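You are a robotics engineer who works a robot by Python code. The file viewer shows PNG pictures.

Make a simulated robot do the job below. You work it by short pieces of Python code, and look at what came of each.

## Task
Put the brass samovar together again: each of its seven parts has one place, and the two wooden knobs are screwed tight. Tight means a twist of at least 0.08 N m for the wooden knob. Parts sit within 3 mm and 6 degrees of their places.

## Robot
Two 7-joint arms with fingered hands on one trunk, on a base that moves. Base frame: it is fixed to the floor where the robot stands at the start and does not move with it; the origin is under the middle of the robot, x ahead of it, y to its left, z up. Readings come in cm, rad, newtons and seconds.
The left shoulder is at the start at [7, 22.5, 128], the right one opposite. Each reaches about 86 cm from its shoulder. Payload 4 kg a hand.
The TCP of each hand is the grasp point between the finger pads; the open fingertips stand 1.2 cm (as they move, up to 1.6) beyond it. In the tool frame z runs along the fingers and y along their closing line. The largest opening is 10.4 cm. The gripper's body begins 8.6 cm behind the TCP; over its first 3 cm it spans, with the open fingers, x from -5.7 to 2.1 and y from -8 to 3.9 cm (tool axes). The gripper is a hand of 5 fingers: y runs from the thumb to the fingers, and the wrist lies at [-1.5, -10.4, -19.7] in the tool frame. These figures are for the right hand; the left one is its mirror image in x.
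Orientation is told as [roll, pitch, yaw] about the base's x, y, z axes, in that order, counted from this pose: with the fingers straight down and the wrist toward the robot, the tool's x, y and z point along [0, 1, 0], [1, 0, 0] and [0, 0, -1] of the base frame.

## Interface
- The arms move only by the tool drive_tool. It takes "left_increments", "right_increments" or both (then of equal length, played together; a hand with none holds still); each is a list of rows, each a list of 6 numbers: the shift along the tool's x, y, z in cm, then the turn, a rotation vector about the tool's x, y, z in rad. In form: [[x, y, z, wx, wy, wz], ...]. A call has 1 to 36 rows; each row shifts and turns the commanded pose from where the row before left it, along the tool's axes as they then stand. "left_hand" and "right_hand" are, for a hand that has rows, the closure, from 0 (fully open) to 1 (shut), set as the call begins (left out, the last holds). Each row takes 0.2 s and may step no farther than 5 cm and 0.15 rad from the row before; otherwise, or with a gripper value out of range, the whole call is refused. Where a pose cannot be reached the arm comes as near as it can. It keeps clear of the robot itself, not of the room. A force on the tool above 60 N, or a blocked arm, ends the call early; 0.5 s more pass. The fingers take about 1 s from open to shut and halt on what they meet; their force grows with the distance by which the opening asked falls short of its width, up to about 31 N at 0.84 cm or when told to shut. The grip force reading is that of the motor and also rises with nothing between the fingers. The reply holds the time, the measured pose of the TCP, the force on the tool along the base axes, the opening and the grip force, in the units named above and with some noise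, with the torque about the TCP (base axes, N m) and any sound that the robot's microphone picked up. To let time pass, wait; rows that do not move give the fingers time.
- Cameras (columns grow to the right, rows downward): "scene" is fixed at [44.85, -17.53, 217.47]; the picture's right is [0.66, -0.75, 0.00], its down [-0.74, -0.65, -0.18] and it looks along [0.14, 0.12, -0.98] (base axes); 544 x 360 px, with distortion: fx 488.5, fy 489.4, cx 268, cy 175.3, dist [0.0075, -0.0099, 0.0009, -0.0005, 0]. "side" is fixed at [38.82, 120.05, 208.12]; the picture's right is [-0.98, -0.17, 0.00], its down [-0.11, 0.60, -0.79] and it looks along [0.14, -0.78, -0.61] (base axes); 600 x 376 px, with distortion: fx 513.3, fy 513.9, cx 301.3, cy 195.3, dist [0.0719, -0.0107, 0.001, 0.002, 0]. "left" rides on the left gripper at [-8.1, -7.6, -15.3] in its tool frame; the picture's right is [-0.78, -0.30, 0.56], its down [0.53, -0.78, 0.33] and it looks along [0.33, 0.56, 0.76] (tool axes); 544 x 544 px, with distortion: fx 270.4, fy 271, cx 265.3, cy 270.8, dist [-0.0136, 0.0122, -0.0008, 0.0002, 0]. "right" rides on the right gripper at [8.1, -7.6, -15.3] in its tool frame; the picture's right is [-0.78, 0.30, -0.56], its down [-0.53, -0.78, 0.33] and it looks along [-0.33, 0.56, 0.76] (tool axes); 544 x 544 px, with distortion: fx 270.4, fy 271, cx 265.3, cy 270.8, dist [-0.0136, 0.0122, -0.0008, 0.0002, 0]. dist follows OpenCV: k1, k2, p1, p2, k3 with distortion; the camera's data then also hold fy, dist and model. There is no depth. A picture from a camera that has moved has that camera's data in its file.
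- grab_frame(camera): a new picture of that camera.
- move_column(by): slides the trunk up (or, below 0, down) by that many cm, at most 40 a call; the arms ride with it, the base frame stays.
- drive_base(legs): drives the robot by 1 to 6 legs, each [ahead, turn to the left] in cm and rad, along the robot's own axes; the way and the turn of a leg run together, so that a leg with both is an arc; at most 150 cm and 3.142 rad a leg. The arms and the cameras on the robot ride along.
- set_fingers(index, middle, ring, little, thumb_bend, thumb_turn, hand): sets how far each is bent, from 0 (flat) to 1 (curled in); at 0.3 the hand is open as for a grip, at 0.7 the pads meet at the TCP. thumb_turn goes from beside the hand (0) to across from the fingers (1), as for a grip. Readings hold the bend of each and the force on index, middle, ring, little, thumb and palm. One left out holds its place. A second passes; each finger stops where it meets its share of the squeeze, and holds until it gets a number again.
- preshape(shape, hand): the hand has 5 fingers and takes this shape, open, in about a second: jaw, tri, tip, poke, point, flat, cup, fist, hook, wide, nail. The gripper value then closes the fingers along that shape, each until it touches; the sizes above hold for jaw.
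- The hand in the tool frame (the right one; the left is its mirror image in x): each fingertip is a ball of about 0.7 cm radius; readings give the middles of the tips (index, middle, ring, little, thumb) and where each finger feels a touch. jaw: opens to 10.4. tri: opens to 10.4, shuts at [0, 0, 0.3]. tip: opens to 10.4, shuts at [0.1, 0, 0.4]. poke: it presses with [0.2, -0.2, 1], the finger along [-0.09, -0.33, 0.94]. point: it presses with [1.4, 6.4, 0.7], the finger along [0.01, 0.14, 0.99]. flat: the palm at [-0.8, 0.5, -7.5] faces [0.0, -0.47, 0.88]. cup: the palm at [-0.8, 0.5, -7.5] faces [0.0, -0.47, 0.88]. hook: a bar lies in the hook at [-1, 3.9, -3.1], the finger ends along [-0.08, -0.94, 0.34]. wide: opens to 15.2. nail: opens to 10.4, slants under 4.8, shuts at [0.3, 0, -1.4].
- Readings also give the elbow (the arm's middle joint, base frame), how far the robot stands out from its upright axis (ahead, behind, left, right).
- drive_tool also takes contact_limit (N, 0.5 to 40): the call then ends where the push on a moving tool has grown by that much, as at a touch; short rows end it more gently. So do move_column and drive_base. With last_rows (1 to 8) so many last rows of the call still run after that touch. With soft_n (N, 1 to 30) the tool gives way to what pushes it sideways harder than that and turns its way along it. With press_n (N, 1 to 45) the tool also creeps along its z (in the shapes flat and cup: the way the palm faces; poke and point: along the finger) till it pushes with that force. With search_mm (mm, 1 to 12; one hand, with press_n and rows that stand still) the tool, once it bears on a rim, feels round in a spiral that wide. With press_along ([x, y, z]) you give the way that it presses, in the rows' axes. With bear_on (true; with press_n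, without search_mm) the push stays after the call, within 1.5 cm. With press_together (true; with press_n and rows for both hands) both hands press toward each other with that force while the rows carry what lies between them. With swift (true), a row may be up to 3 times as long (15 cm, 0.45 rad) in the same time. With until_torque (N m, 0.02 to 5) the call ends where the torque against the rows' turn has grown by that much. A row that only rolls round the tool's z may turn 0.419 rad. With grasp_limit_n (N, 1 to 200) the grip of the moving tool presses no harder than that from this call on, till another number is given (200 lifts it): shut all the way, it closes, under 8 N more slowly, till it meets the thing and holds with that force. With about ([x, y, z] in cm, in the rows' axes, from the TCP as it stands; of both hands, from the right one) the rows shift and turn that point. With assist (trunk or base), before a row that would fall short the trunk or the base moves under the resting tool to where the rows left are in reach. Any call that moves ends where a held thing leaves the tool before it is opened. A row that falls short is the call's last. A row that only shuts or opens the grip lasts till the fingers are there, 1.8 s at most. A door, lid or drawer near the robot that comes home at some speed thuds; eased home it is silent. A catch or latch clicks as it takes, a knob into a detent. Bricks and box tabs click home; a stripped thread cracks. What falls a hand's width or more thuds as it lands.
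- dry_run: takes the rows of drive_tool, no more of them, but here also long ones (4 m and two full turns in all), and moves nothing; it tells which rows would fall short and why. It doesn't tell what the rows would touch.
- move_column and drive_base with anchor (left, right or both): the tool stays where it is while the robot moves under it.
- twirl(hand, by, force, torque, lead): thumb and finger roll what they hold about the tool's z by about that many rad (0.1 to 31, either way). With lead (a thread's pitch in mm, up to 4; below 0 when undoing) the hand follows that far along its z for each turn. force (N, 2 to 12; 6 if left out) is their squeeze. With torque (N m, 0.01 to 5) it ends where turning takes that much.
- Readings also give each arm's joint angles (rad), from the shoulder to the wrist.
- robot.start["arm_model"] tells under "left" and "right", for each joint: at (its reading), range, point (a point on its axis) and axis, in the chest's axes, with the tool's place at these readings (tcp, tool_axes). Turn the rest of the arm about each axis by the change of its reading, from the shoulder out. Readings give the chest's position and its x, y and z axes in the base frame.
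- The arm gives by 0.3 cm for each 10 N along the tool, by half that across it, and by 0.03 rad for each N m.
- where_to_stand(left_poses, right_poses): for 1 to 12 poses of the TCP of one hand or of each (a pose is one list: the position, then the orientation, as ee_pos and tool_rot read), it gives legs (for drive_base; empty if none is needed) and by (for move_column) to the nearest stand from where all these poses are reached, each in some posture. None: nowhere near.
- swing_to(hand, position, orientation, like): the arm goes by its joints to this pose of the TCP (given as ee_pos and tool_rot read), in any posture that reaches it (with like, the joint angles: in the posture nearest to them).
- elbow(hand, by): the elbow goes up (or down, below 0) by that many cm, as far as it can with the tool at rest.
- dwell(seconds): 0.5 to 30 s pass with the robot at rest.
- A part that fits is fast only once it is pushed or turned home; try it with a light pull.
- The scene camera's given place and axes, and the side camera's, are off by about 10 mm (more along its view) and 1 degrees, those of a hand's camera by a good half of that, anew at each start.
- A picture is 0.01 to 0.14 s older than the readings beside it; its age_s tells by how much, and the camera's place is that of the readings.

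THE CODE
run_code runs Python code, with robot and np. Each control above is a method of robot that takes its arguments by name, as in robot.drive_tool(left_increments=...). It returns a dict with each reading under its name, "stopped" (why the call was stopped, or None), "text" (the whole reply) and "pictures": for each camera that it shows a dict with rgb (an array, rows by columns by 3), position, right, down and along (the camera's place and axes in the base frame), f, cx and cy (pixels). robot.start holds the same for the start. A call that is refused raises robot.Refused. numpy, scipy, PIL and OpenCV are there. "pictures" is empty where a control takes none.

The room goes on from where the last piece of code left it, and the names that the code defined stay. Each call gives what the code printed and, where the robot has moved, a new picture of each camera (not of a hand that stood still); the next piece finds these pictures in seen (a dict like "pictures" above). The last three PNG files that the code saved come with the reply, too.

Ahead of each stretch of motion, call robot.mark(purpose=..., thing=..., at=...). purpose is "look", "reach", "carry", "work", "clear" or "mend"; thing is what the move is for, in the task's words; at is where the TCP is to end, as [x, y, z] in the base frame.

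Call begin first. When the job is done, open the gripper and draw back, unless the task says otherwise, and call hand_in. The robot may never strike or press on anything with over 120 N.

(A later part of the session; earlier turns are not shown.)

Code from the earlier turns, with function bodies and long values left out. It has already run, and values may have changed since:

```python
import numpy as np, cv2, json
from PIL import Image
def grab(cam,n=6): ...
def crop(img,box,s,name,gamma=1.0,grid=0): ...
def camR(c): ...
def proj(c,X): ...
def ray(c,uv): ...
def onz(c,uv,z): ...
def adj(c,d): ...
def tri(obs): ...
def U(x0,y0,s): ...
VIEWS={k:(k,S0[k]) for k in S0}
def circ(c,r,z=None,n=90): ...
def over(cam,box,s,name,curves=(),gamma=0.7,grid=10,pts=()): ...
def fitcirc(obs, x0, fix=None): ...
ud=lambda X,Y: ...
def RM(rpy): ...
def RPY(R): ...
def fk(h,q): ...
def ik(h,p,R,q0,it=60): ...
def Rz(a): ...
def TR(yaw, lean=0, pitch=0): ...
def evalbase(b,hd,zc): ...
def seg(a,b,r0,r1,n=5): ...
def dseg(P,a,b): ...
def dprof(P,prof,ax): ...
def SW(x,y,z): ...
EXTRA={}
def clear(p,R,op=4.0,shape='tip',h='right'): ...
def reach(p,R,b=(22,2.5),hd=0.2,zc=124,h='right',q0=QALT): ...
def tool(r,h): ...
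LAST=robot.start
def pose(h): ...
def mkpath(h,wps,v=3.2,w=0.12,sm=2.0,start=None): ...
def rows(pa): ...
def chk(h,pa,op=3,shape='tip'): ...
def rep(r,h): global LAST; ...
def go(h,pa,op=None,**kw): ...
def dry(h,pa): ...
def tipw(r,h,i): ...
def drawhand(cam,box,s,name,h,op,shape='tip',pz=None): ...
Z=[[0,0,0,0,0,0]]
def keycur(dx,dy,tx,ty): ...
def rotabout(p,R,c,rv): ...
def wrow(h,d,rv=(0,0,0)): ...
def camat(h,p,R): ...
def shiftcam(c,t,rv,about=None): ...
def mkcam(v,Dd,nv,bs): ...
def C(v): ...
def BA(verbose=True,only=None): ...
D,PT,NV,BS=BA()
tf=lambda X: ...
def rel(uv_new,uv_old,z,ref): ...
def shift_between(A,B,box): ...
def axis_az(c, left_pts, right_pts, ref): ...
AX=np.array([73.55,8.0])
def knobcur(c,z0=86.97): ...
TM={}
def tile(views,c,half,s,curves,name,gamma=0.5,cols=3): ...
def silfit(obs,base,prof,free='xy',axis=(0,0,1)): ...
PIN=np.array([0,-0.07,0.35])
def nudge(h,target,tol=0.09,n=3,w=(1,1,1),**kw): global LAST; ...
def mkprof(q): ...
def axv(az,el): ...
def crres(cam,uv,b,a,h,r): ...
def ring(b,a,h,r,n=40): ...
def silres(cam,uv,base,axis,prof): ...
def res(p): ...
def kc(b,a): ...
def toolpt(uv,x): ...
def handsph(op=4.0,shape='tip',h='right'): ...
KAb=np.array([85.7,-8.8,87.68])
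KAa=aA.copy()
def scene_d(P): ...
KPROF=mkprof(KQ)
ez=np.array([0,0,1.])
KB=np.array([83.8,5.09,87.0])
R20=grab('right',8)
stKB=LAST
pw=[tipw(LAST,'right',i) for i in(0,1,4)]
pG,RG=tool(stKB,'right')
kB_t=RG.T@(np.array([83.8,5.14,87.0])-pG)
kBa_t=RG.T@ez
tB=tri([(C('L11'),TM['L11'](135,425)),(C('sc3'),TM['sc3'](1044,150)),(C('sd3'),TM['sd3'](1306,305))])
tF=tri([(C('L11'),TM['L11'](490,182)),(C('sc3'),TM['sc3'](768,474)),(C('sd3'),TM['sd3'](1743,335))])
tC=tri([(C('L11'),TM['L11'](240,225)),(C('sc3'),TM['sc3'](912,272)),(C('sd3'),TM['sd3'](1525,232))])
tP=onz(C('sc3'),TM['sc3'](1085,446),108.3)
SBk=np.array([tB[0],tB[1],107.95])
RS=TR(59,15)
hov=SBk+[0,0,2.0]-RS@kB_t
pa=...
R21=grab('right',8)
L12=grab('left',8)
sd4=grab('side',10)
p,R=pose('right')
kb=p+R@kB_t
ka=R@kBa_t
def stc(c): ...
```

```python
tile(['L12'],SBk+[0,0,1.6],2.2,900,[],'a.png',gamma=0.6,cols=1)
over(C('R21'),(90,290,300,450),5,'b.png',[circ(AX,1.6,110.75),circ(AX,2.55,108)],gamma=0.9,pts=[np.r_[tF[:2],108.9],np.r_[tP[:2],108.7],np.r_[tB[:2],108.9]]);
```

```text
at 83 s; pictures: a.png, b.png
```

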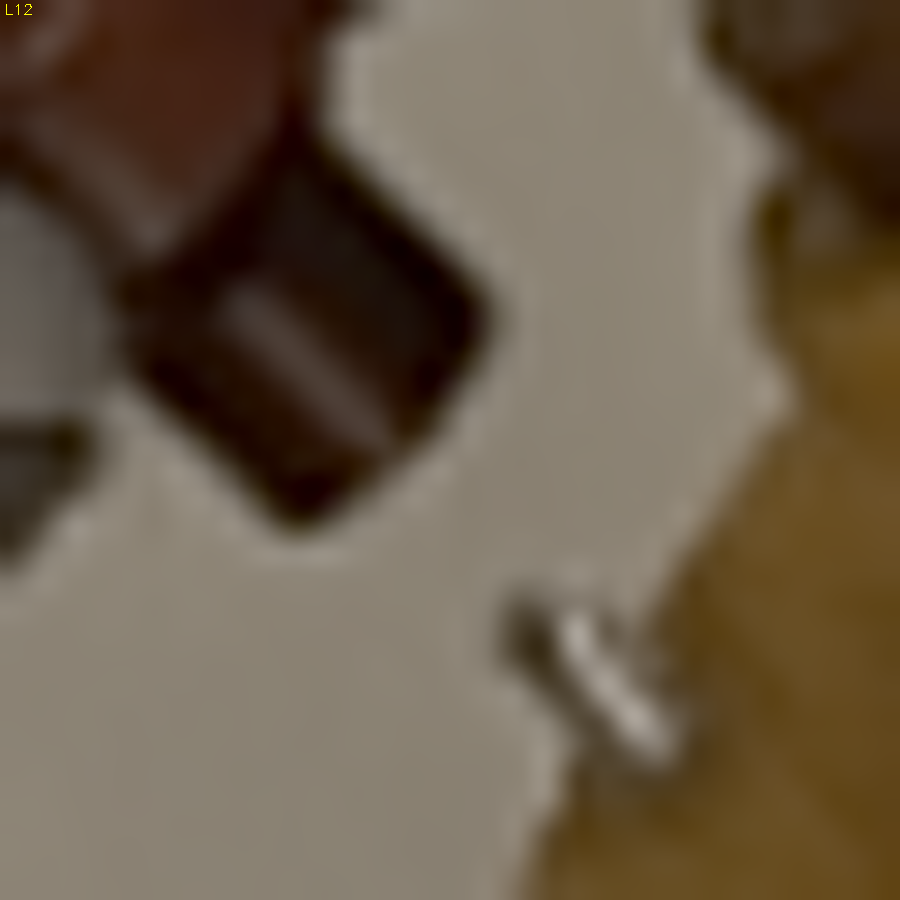

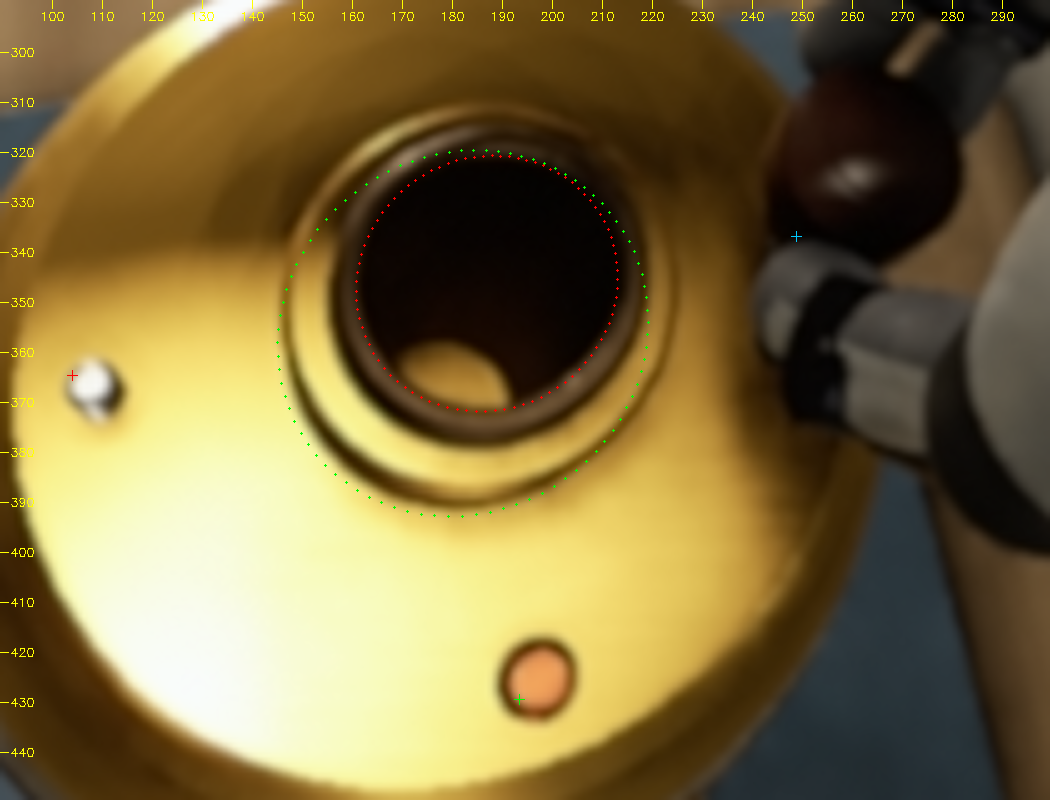

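```python
u=U(90,290,5); c=C('R21')
f_=onz(c,u(91,383),108.9); pn=onz(c,u(538,679),108.7)
ch=fitcirc([(c,[u(*q) for q in[(353,290),(390,195),(495,150),(590,190),(620,280),(580,370),(480,412),(385,380)]])],[73.5,8,110.75,1.6],fix={2:110.75})[0]
ch2=fitcirc([(c,[u(*q) for q in[(330,300),(375,175),(490,120),(600,165),(645,290),(600,395),(480,450),(370,405)]])],[73.5,8,110.5,1.9],fix={2:110.5})[0]
print(f_,pn,ch,ch2)
cen=(ch[:2]+ch2[:2])/2
b1=2*cen-f_[:2]; v=pn[:2]-cen; b2=cen+np.array([-v[1],v[0]])/np.linalg.norm(v)*4.75
print('back stud by symmetry',b1,b2,np.linalg.norm(f_[:2]-cen),np.linalg.norm(v))
tile(['R21'],kb+2*ka,2.2,700,[],'a.png',gamma=0.5,cols=1)
u=TM['L12']; c=C('L12')
print('stem',axis_az(c,[u(135,385),u(200,448),u(270,515)],[u(335,150),u(410,220),u(482,290)],SBk))
print('stud',axis_az(c,[u(500,650),u(545,705),u(590,760)],[u(590,590),u(640,640),u(690,700)],SBk))
def ray_z(c,uv,xy):
    d=ray(c,uv)[0]; t=(np.array(xy[:2])-c['position'][:2])@d[:2]/(d[:2]@d[:2]); return c['position'][2]+t*d[2]
print('stem bottom z',ray_z(c,u(392,415),SBk),'stud top z',ray_z(c,u(540,610),SBk),'stud foot',ray_z(c,u(660,755),SBk))
```

```text
[ 68.90239298   7.73706314 108.9       ] [ 73.9484278    3.35259719 108.7       ] [ 73.54747104   8.02627452 110.75         1.65089246] [ 73.61187418   8.06662753 110.5          2.02931142]
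back stud by symmetry [78.25695224  8.35583891] [78.31508191  8.41847087] 4.687500995323353 4.708316495606458
stem (np.float64(0.131), array([0.84, 0.54]), np.float64(0.746))
stud (np.float64(0.219), array([0.84, 0.55]), np.float64(0.279))
stem bottom z 110.01909944929722 stud top z 108.81505758725865 stud foot 107.85631442329651
at 83 s; pictures: a.png
```

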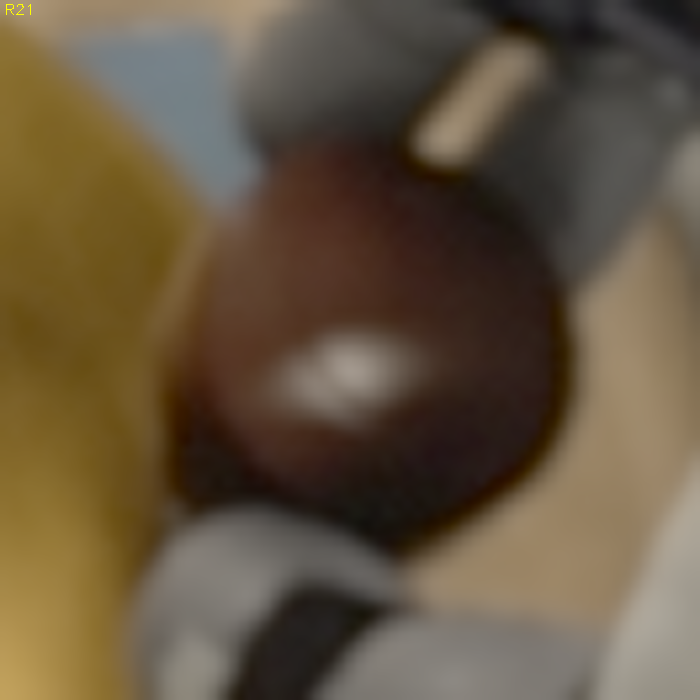

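```python
p,R=pose('right'); q=p+[0.13,-0.11,0]
pa=mkpath('right',[([q[0],q[1],111.5],R,0.35)],sm=1.5)
r=go('right',pa,op=0,grasp_limit_n=6,contact_limit=2)
print('err',(q-pose('right')[0]).round(2))
L13=grab('left',6); VIEWS['L13']=('left',L13); NV['L13']=NV['L7']
tile(['L13'],SBk+[0,0,1.6],2.2,900,[],'a.png',gamma=0.6,cols=1)
```

```text
t 84.4 stopped None
right pos [78.38, 8.37, 111.44] rot [15.1  0.1 59.2] F [0.2, 0.1, -0.7] M [-0.02, 0.0, 0.02] open 2.04 grip 6.5 ff [2.7, 2.4, 0.0, 0.0, 4.7, 0.1]
   q [1.347, 0.574, -1.169, 1.504, 1.564, -1.173, 0.106] elbow [62.3, -29.02, 122.6] tips [[0.97, 1.76, 0.39], [-0.99, 1.56, 0.37], [-2.48, -0.59, -6.45], [-3.69, -0.63, -7.02], [-0.14, -1.77, 0.28]]
   right_touch [[0.72, 1.19, 0.35], [-0.58, 1.23, 0.43], None, None, [-0.11, -1.22, 0.27]]
   right joints allow a turn about the tool's z of [2.793, -1.396]
err [-0.04  0.04  0.86]
at 84 s; pictures: scene, right, side, a.png
```

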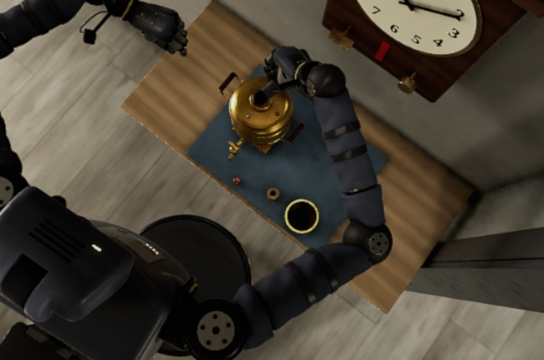

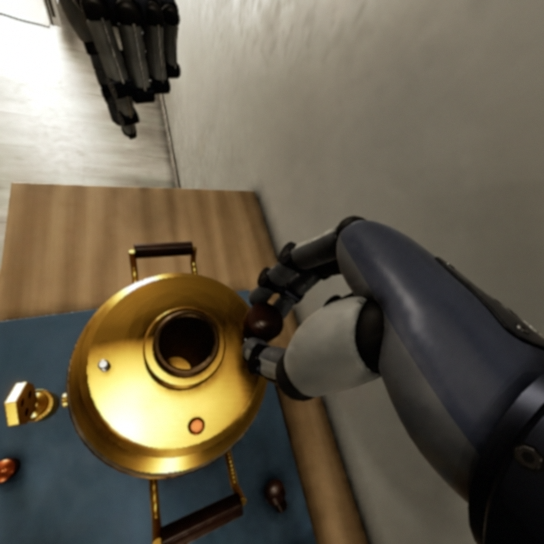

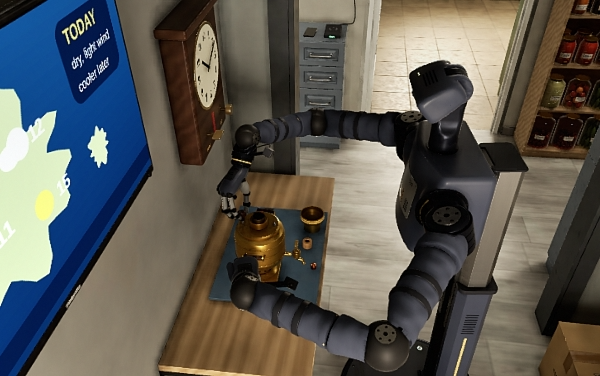

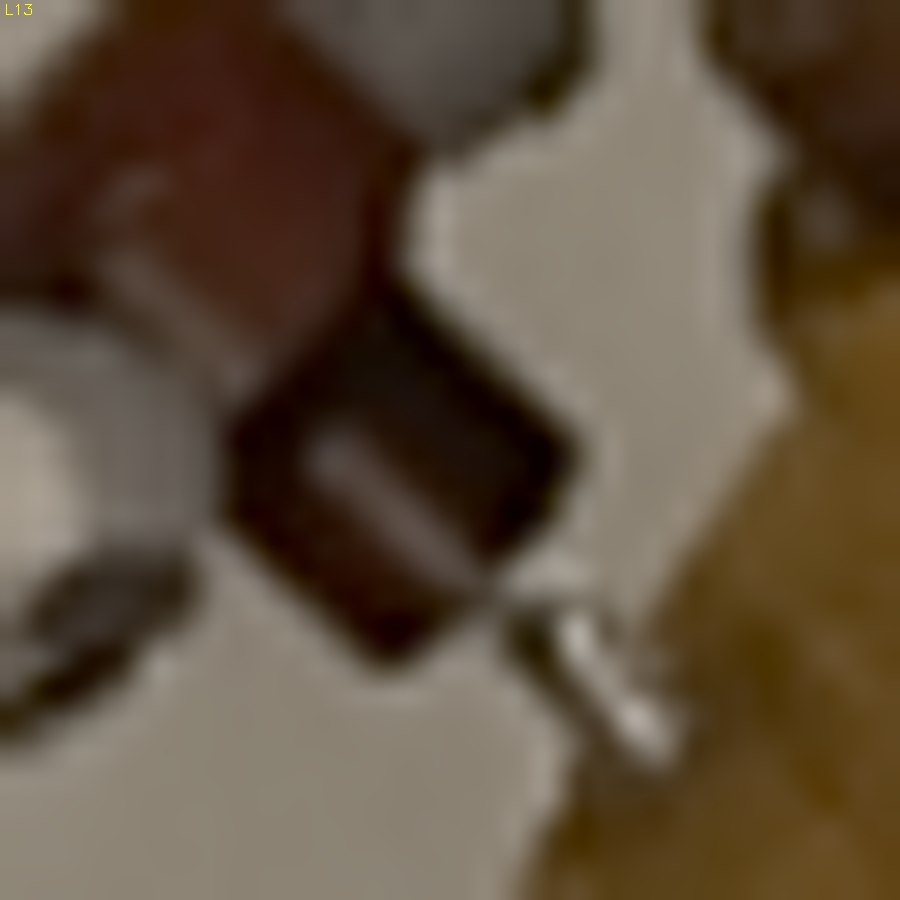

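```python
r=go('right',[wrow('right',[0,0,-0.15])]*9,contact_limit=2.5)
L14=grab('left',6); VIEWS['L14']=('left',L14); NV['L14']=NV['L7']
tile(['L14'],SBk+[0,0,1.6],2.2,900,[],'a.png',gamma=0.6,cols=1)
```

```text
t 86.5 stopped None
right pos [78.45, 8.49, 110.39] rot [15.1  0.  59.2] F [-0.4, -0.3, 1.3] M [0.03, 0.01, 0.02] open 2.03 grip 5.8 ff [2.7, 2.4, 0.0, 0.1, 5.3, 0.0]
   q [1.326, 0.574, -1.175, 1.504, 1.55, -1.154, 0.098] elbow [62.33, -29.47, 121.92] tips [[0.94, 1.64, 0.47], [-0.96, 1.63, 0.31], [-2.42, -0.38, -6.46], [-3.72, -0.45, -7.04], [0.07, -1.77, 0.42]]
   right_touch [[0.73, 1.14, 0.35], [-0.67, 1.15, 0.36], None, None, [0.02, -1.18, 0.29]]
   right joints allow a turn about the tool's z of [2.793, -1.396]
at 86 s; pictures: scene, right, side, a.png
```

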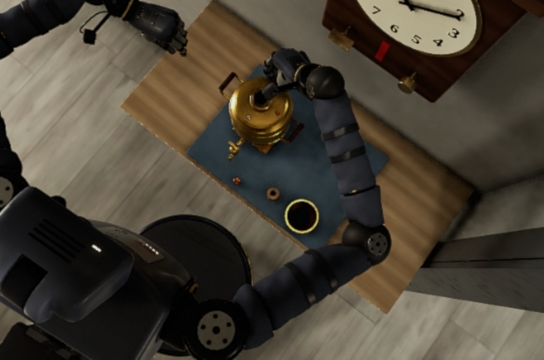

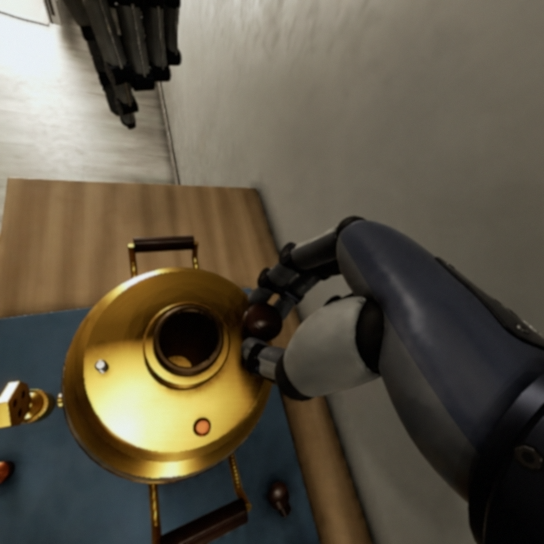

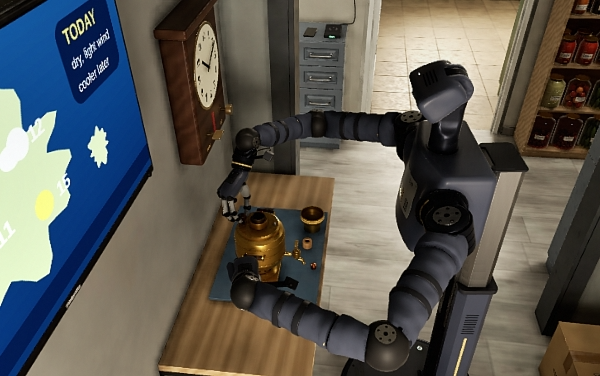

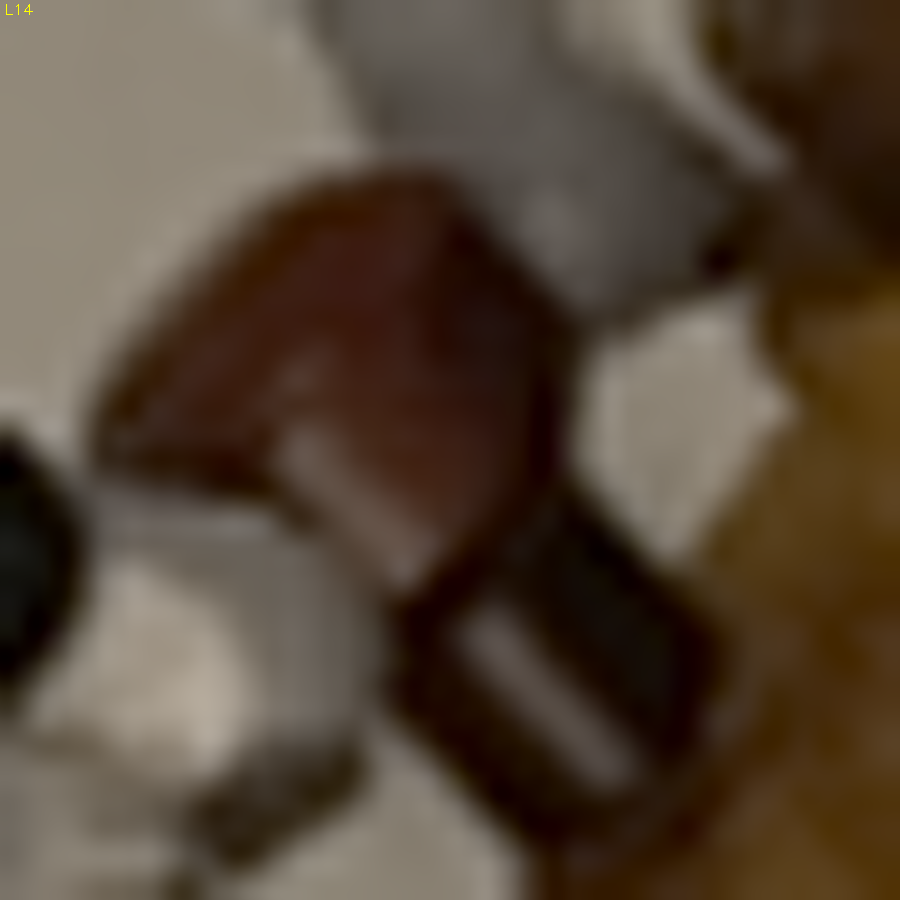

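```python
p,R=pose('right'); KS=p+R@kB_t; print(KS)
RT=TR(78)
gT=np.array([KS[0]-0.05,KS[1]-0.05,110.1])-RT@PIN
robot.mark(purpose='reach',thing='wooden knob',at=gT.round(1).tolist())
pa=mkpath('right',[(p+[0.2,-0.1,2.2],TR(62,13),1.2),(gT+[0,0,3.6],RT,1.5)],w=0.1); pa=[pa[0]]+pa
chk('right',pa,3.2,'tri'); print(clear(*pa[-1],10.4,'tri'),clear(gT,RT,4,'tip'))
r=go('right',pa,op=3.3)
r=rep(robot.preshape(shape='tip',hand='right'),'right')
R22=grab('right',8); VIEWS['R22']=('right',R22); L15=grab('left',8); VIEWS['L15']=('left',L15); NV['L15']=NV['L7']
kb=np.array([KS[0]-.05,KS[1]-.05,108.1])
tile(['R22','L15'],kb+[0,0,1.5],3,700,kc(kb,ez),'a.png',gamma=0.55,cols=2)
```

```text
[ 78.47626311   8.52235076 108.11980977]
9 rows; clearance {'body': 0.7, 'handle': 8.8, 'tap': 16.4, 'wall': 9.2, 'clock': 1.6, 'door': 38.2, 'table': 22.1, 'crown': 27.8, 'cap': 29.4, 'key': 15.6, 'knobA': 24.6}
{'body': 4.6, 'handle': 9.3, 'tap': 20.0, 'wall': 11.0, 'clock': 2.2, 'door': 40.1, 'table': 26.0, 'crown': 27.9, 'cap': 29.6, 'key': 17.9, 'knobA': 26.1} {'body': 1.5, 'handle': 8.6, 'tap': 16.9, 'wall': 11.0, 'clock': 2.6, 'door': 40.1, 'table': 22.4, 'crown': 27.7, 'cap': 28.7, 'key': 16.2, 'knobA': 24.1}
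t 89.4 stopped None
right pos [78.35, 8.43, 113.87] rot [-0.1  0.3 77.8] F [0.2, 0.7, 0.5] M [0.03, 0.02, 0.02] open 3.31 grip 0.1 ff [0.0, 0.0, 0.1, 0.1, 0.1, 0.0]
   q [1.429, 0.538, -1.19, 1.51, 1.571, -1.243, -0.236] elbow [63.0, -28.09, 124.63] tips [[0.88, 2.35, 0.35], [-0.86, 2.32, 0.36], [-2.5, -0.68, -5.63], [-3.64, -0.8, -6.06], [0.08, -2.41, 0.29]]
   right joints allow a turn about the tool's z of [3.316, -1.396]
t 90.3 stopped None
right pos [78.34, 8.42, 113.87] rot [-0.1  0.3 77.8] F [0.0, 0.4, -0.3] M [-0.01, -0.01, 0.02] open 9.74 grip 0.1 ff [0.0, 0.0, 0.1, 0.0, 0.0, 0.0]
   q [1.429, 0.538, -1.19, 1.51, 1.571, -1.243, -0.236] elbow [62.95, -27.91, 125.08] tips [[0.01, 5.79, 0.23], [-0.87, -0.45, -4.27], [-2.5, -0.68, -5.63], [-3.64, -0.8, -6.06], [0.03, -5.9, 0.21]]
at 96 s; pictures: scene, right, side, a.png
```

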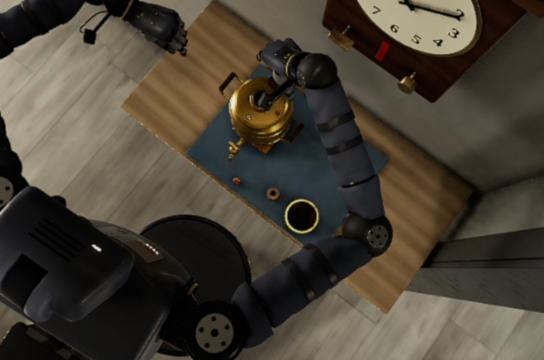

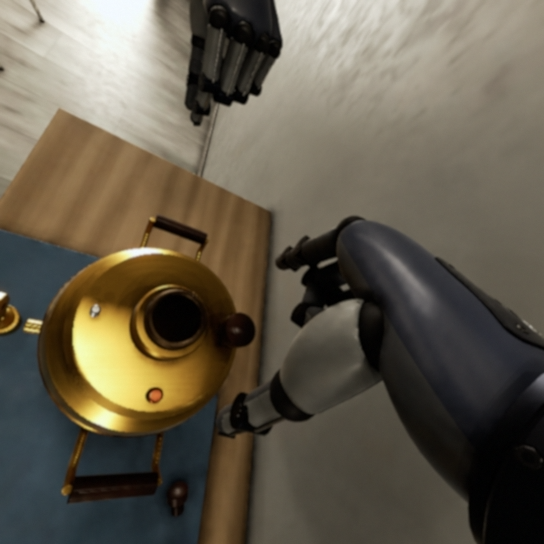

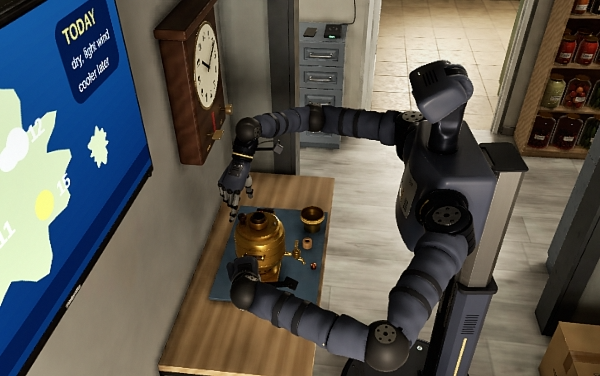

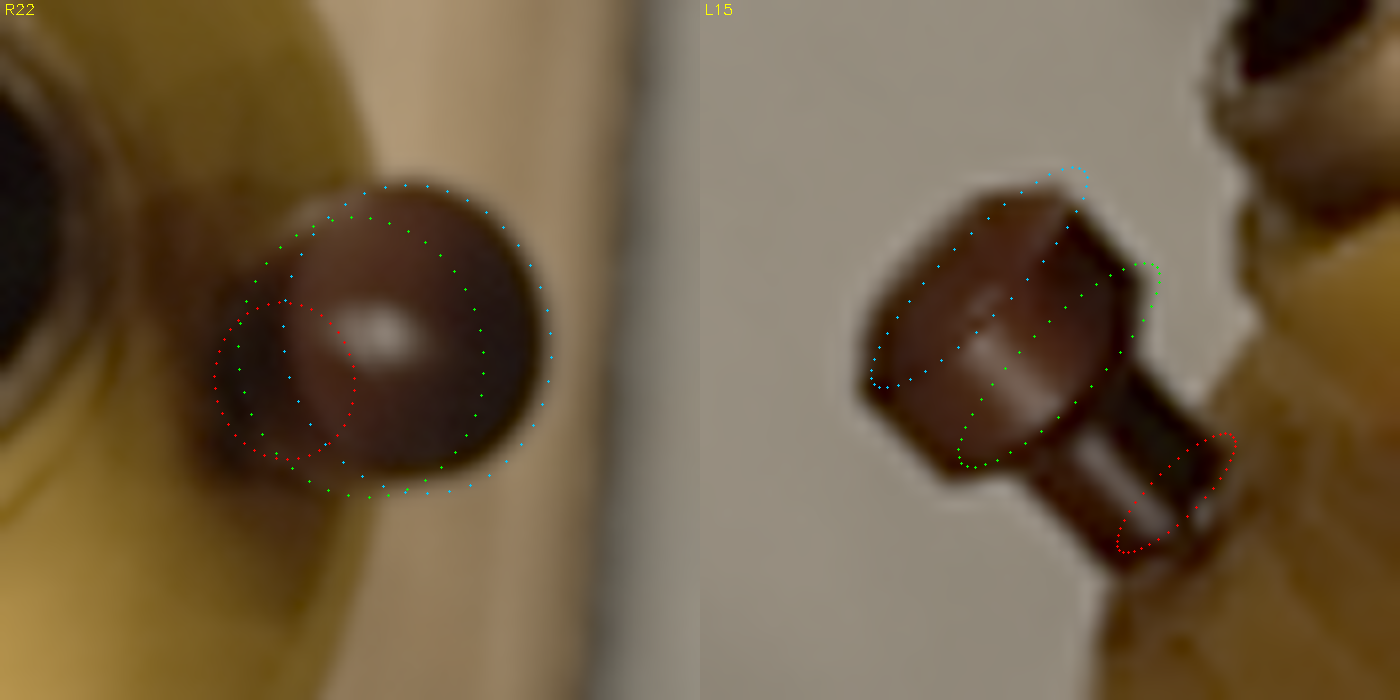

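```python
o=[TM['R22'](*q) for q in[(410,178),(490,210),(542,330),(510,435),(400,478),(320,205)]]
fit=silfit([(C('R22'),o)],kb,KPROF,'xyr'); print(fit)
KS=fit[0]
gT=np.array([KS[0],KS[1],110.1])-RT@PIN
pa=mkpath('right',[(gT,RT,1.0)]); pa=[pa[0]]*2+pa
r=go('right',pa,op=3.6)
nudge('right',gT,0.12,2)
R23=grab('right',4); VIEWS['R23']=('right',R23); L16=grab('left',4); VIEWS['L16']=('left',L16); NV['L16']=NV['L7']
pw=[tipw(LAST,'right',i) for i in(0,4)]; print(np.round(pw,2),np.mean(pw,0))
tile(['R23','L16'],kb+[0,0,1.5],4,700,kc(KS,ez)+[np.array(pw)],'a.png',gamma=0.55,cols=2)
```

```text
(array([ 78.375,   8.569, 108.1  ]), array([0., 0., 1.]), np.float64(-0.049), array([-0.01, -0.  , -0.  ,  0.  ,  0.  ,  0.01]))
t 100.9 stopped None
right pos [78.58, 8.75, 110.65] rot [ 0.1  0.3 78.3] F [0.5, 0.4, -1.0] M [-0.01, 0.0, -0.03] open 3.58 grip 0.1 ff [0.0, 0.1, 0.0, 0.1, 0.0, 0.1]
   q [1.372, 0.536, -1.204, 1.51, 1.539, -1.199, -0.262] elbow [62.58, -27.96, 123.21] tips [[0.07, 2.4, 0.36], [-0.98, -0.39, -4.7], [-2.58, -0.65, -5.51], [-3.63, -0.83, -6.14], [0.02, -2.6, 0.29]]
   right joints allow a turn about the tool's z of [3.491, -1.571]
  err [-0.19 -0.11 -0.2 ]
  err [ 0.02 -0.    0.06]
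[[ 78.79  11.   110.02]
 [ 77.82   6.1  110.11]] [ 78.3052734    8.5496515  110.06550406]
at 101 s; pictures: scene, right, side, a.png
```

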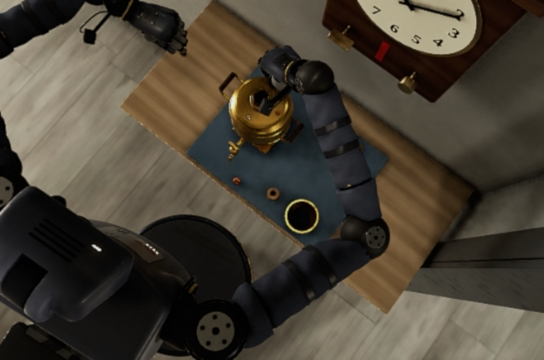

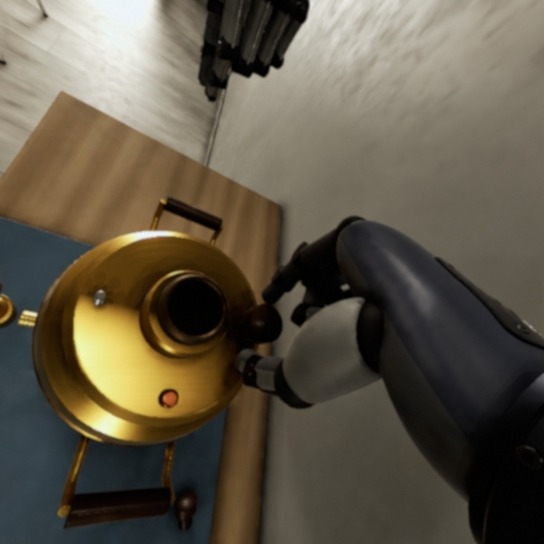

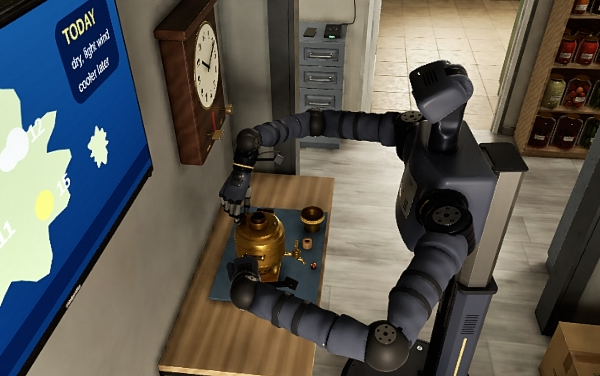

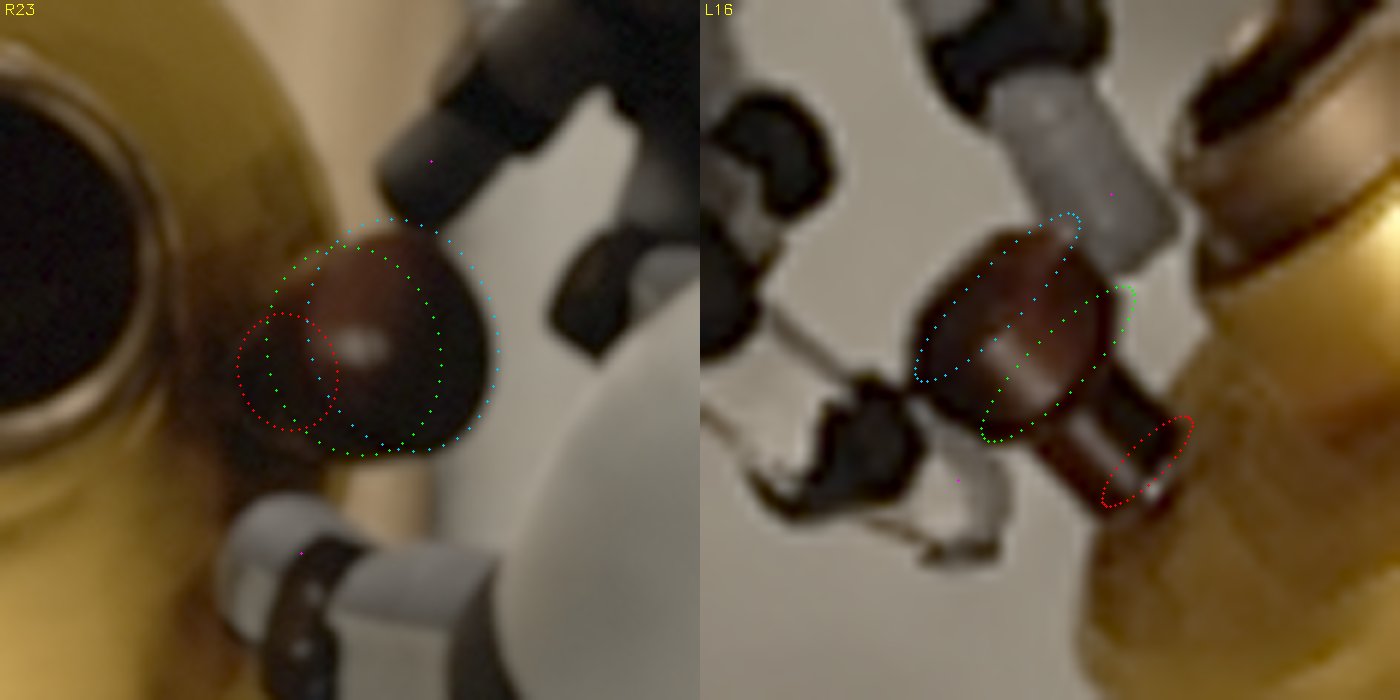

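```python
robot.mark(purpose='work',thing='wooden knob',at=gT.round(1).tolist())
r=rep(robot.twirl(hand='right',by=6.3,force=6,torque=0.04,lead=1.2),'right')
print([l for l in r['text'].split('\n') if not l.startswith(('left_','right_','chest','robot x','stands','trunk'))])
R24=grab('right',4); VIEWS['R24']=('right',R24); L17=grab('left',6); VIEWS['L17']=('left',L17); NV['L17']=NV['L7']
tile(['R24','L17'],kb+[0,0,1.5],4,700,kc(KS,ez),'a.png',gamma=0.55,cols=2)
```

```text
t 124.4 stopped None
right pos [78.39, 8.72, 110.27] rot [ 0.1  0.3 78.3] F [0.0, -0.2, 0.2] M [-0.01, 0.02, 0.02] open 2.54 grip 0.0 ff [0.1, 0.0, 0.0, 0.1, 0.0, 0.0]
   q [1.365, 0.541, -1.206, 1.517, 1.534, -1.192, -0.26] elbow [62.82, -28.34, 122.99] tips [[0.6, 2.1, 0.52], [-0.87, -0.35, -5.1], [-2.51, -0.6, -5.91], [-3.7, -0.69, -6.69], [-0.58, -2.05, 0.36]]
   left_mean force [-0.05, 0.04, -0.1]
   right_mean force [-0.25, -0.06, -0.04]
   fingers rolled 6.283
   strokes 10
['clock: 124.4', 'fingers rolled: 6.283', 'strokes: 10']
at 124 s; pictures: scene, right, side, a.png
```

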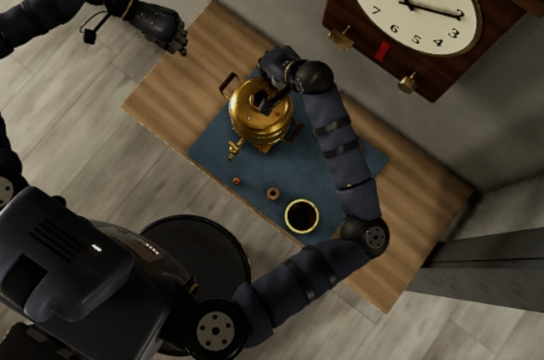

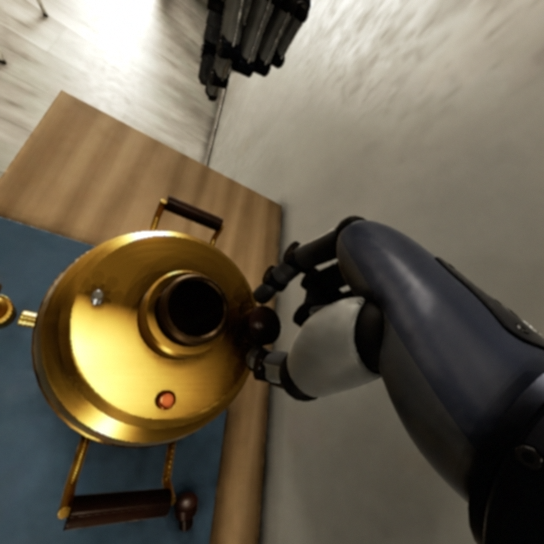

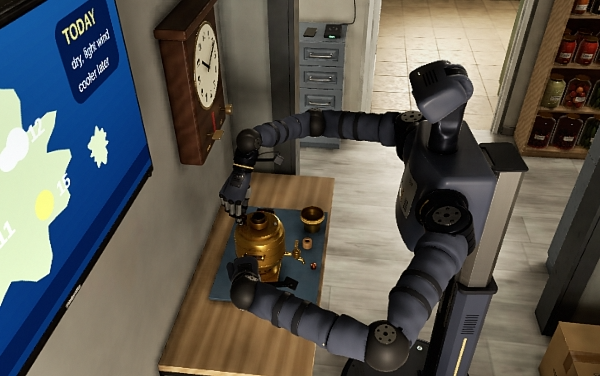

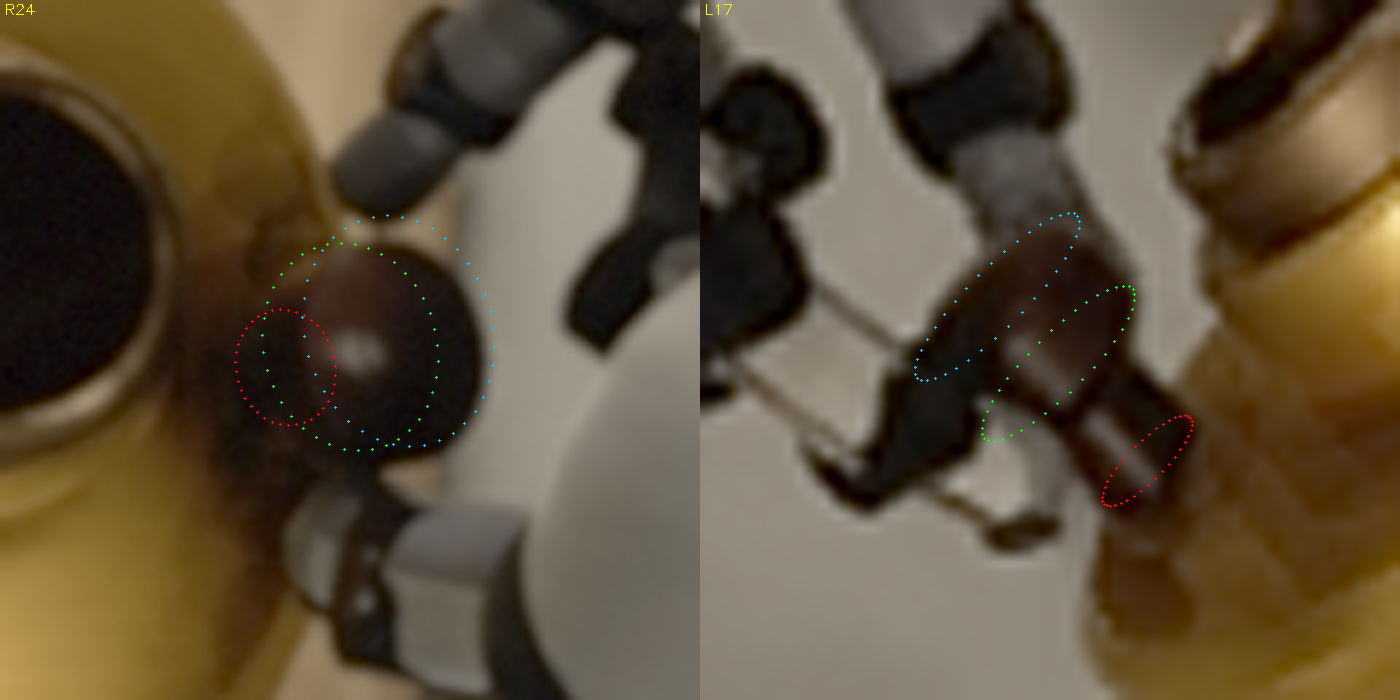

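```python
o=[TM['R24'](*q) for q in[(380,243),(440,262),(482,350),(465,430),(420,460),(310,262)]]
print(silfit([(C('R24'),o)],[KS[0],KS[1],108.0],KPROF,'xyr'))
a=crop(L15['rgb'],(212,165,258,211),14,None,0.55,10); b=crop(L17['rgb'],(212,165,258,211),14,None,0.55,10)
Image.fromarray(np.hstack([a,b])).save('b.png')
```

```text
(array([ 78.359,   8.366, 108.   ]), array([0., 0., 1.]), np.float64(-0.047), array([-0.06,  0.01, -0.  ,  0.03, -0.  ,  0.02]))
at 124 s; pictures: b.png
```

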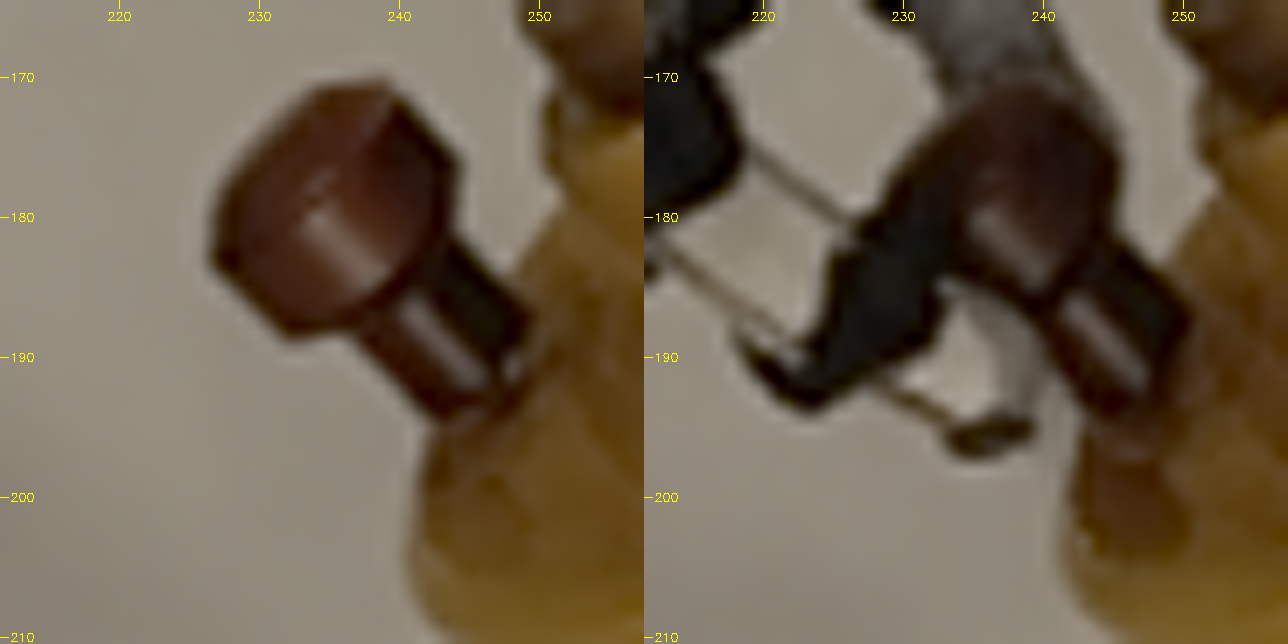

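```python
LAST=robot.drive_tool(right_increments=[wrow('right',[0,-0.2,0])])
print(LAST['right_ee_pos'])
r=rep(robot.twirl(hand='right',by=12.6,force=6,torque=0.04,lead=1.2),'right')
print([l for l in r['text'].split('\n') if not l.startswith(('left_','right_','chest','robot x','stands','trunk'))])
R25=grab('right',4); VIEWS['R25']=('right',R25); L18=grab('left',6); VIEWS['L18']=('left',L18); NV['L18']=NV['L7']
tile(['R25','L18'],kb+[0,0,1.5],4,700,kc(KS,ez),'a.png',gamma=0.55,cols=2)
```

```text
[78.37, 8.41, 110.31]
t 147.7 stopped the twist at the wrist rose to the torque asked for
right pos [78.39, 8.43, 110.24] rot [ 0.1  0.3 78.3] F [0.5, 0.5, -0.2] M [0.04, 0.01, -0.04] open 2.34 grip 0.0 ff [0.0, 0.0, 0.1, 0.1, 0.1, 0.0]
   q [1.361, 0.546, -1.204, 1.522, 1.534, -1.192, -0.262] elbow [62.78, -28.26, 122.99] tips [[-0.02, 2.17, 0.54], [-0.9, -0.28, -5.1], [-2.51, -0.73, -5.92], [-3.66, -0.73, -6.51], [0.08, -2.31, 0.43]]
   left_mean force [0.04, 0.31, 0.25]
   right_mean force [0.9, 0.57, 0.14]
   fingers rolled 7.348
   strokes 10
['clock: 147.7', 'fingers rolled: 7.348', 'strokes: 10', 'stopped: the twist at the wrist rose to the torque asked for']
at 148 s; pictures: scene, side, a.png
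```

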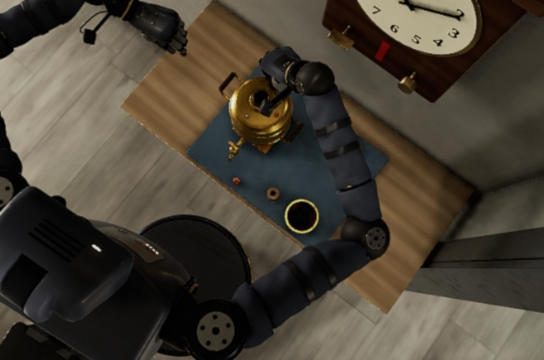

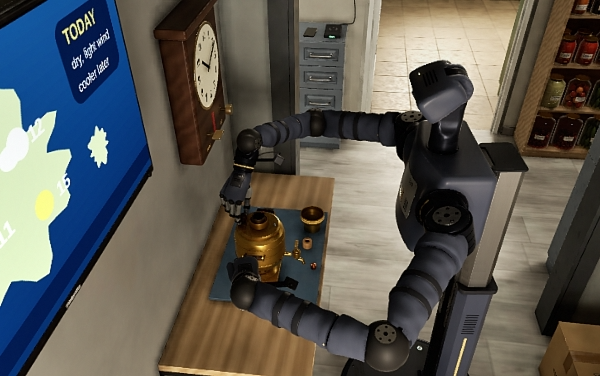

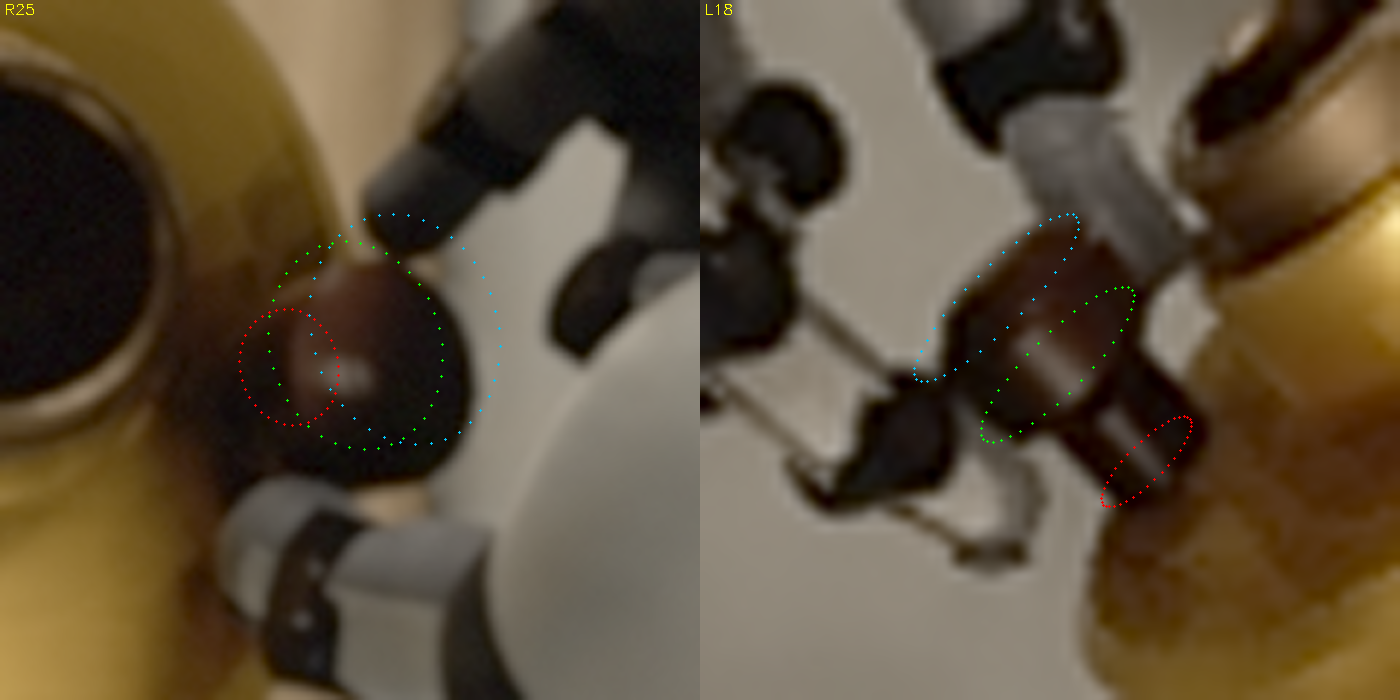

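```python
def meanM(n=6):
    global LAST
    M=[];F=[]
    for i in range(n):
        LAST=robot.drive_tool(right_increments=Z) if False else robot.dwell(seconds=0.5)
        M.append(LAST['right_moment']); F.append(LAST['right_wrist_force'])
    return np.mean(M,0).round(3),np.mean(F,0).round(2)
r=go('right',Z*6,op=0,grasp_limit_n=18)
R26=grab('right',4); VIEWS['R26']=('right',R26)
tile(['R26'],kb+[0,0,1.5],4,700,kc(KS,ez),'a.png',gamma=0.55,cols=1)
```

```text
t 149.8 stopped None
right pos [78.4, 8.41, 110.23] rot [ 0.1  0.3 78.3] F [1.0, 0.5, -0.5] M [0.01, -0.03, 0.0] open 2.12 grip 7.9 ff [7.5, 0.0, 0.1, 0.0, 7.9, 0.0]
   q [1.36, 0.546, -1.204, 1.522, 1.534, -1.19, -0.262] elbow [62.78, -28.26, 122.99] tips [[0.14, 1.69, 0.4], [-0.84, -0.23, -5.83], [-2.49, -0.58, -6.49], [-3.6, -0.69, -7.01], [-0.01, -1.87, 0.28]]
   left_mean force [-0.05, -0.02, -0.03]
   right_mean force [0.04, -0.58, 0.19]
   right_touch [[0.11, 1.31, 0.41], None, None, None, [0.05, -1.39, 0.34]]
   right joints allow a turn about the tool's z of [3.491, -1.571]
at 150 s; pictures: scene, right, side, a.png
```

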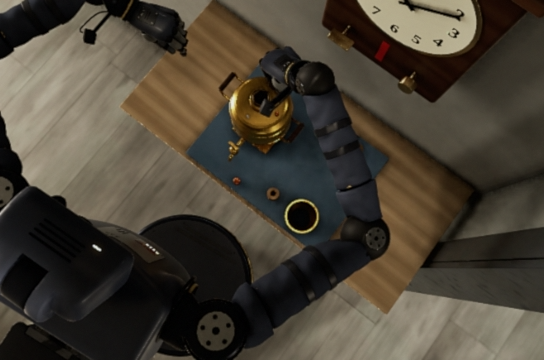

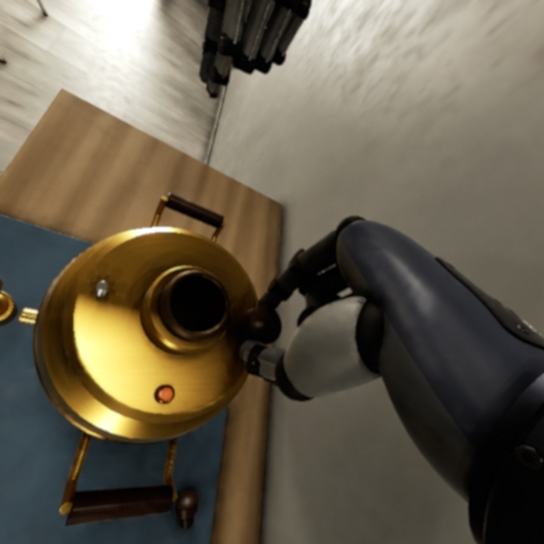

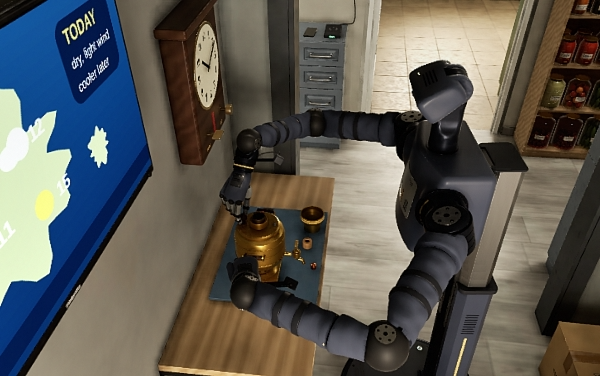

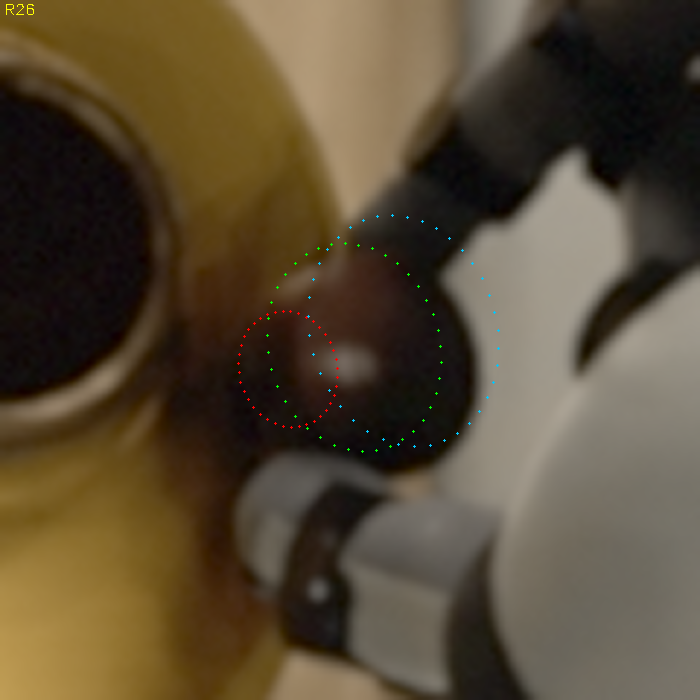

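```python
for i in range(2):
    LAST=robot.dwell(seconds=0.5); print(LAST['clock'],LAST['right_grip_force'],LAST['right_finger forces'],LAST['right_opening'],LAST['right_moment'],LAST.get('right_mean force'),LAST['right_fingertips'][0],LAST['right_fingertips'][4])
```

```text
150.3 8.0 [7.7, 0.1, 0.0, 0.0, 8.0, 0.0] 2.12 [0.03, 0.01, -0.01] [0.52, -0.77, 0.23] [0.14, 1.69, 0.4] [-0.01, -1.87, 0.28]
150.8 7.8 [7.6, 0.0, 0.0, 0.1, 8.0, 0.0] 2.12 [0.0, 0.0, 0.02] [0.13, -0.63, -0.19] [0.14, 1.69, 0.4] [-0.01, -1.87, 0.28]
at 151 s; pictures: scene, side
```

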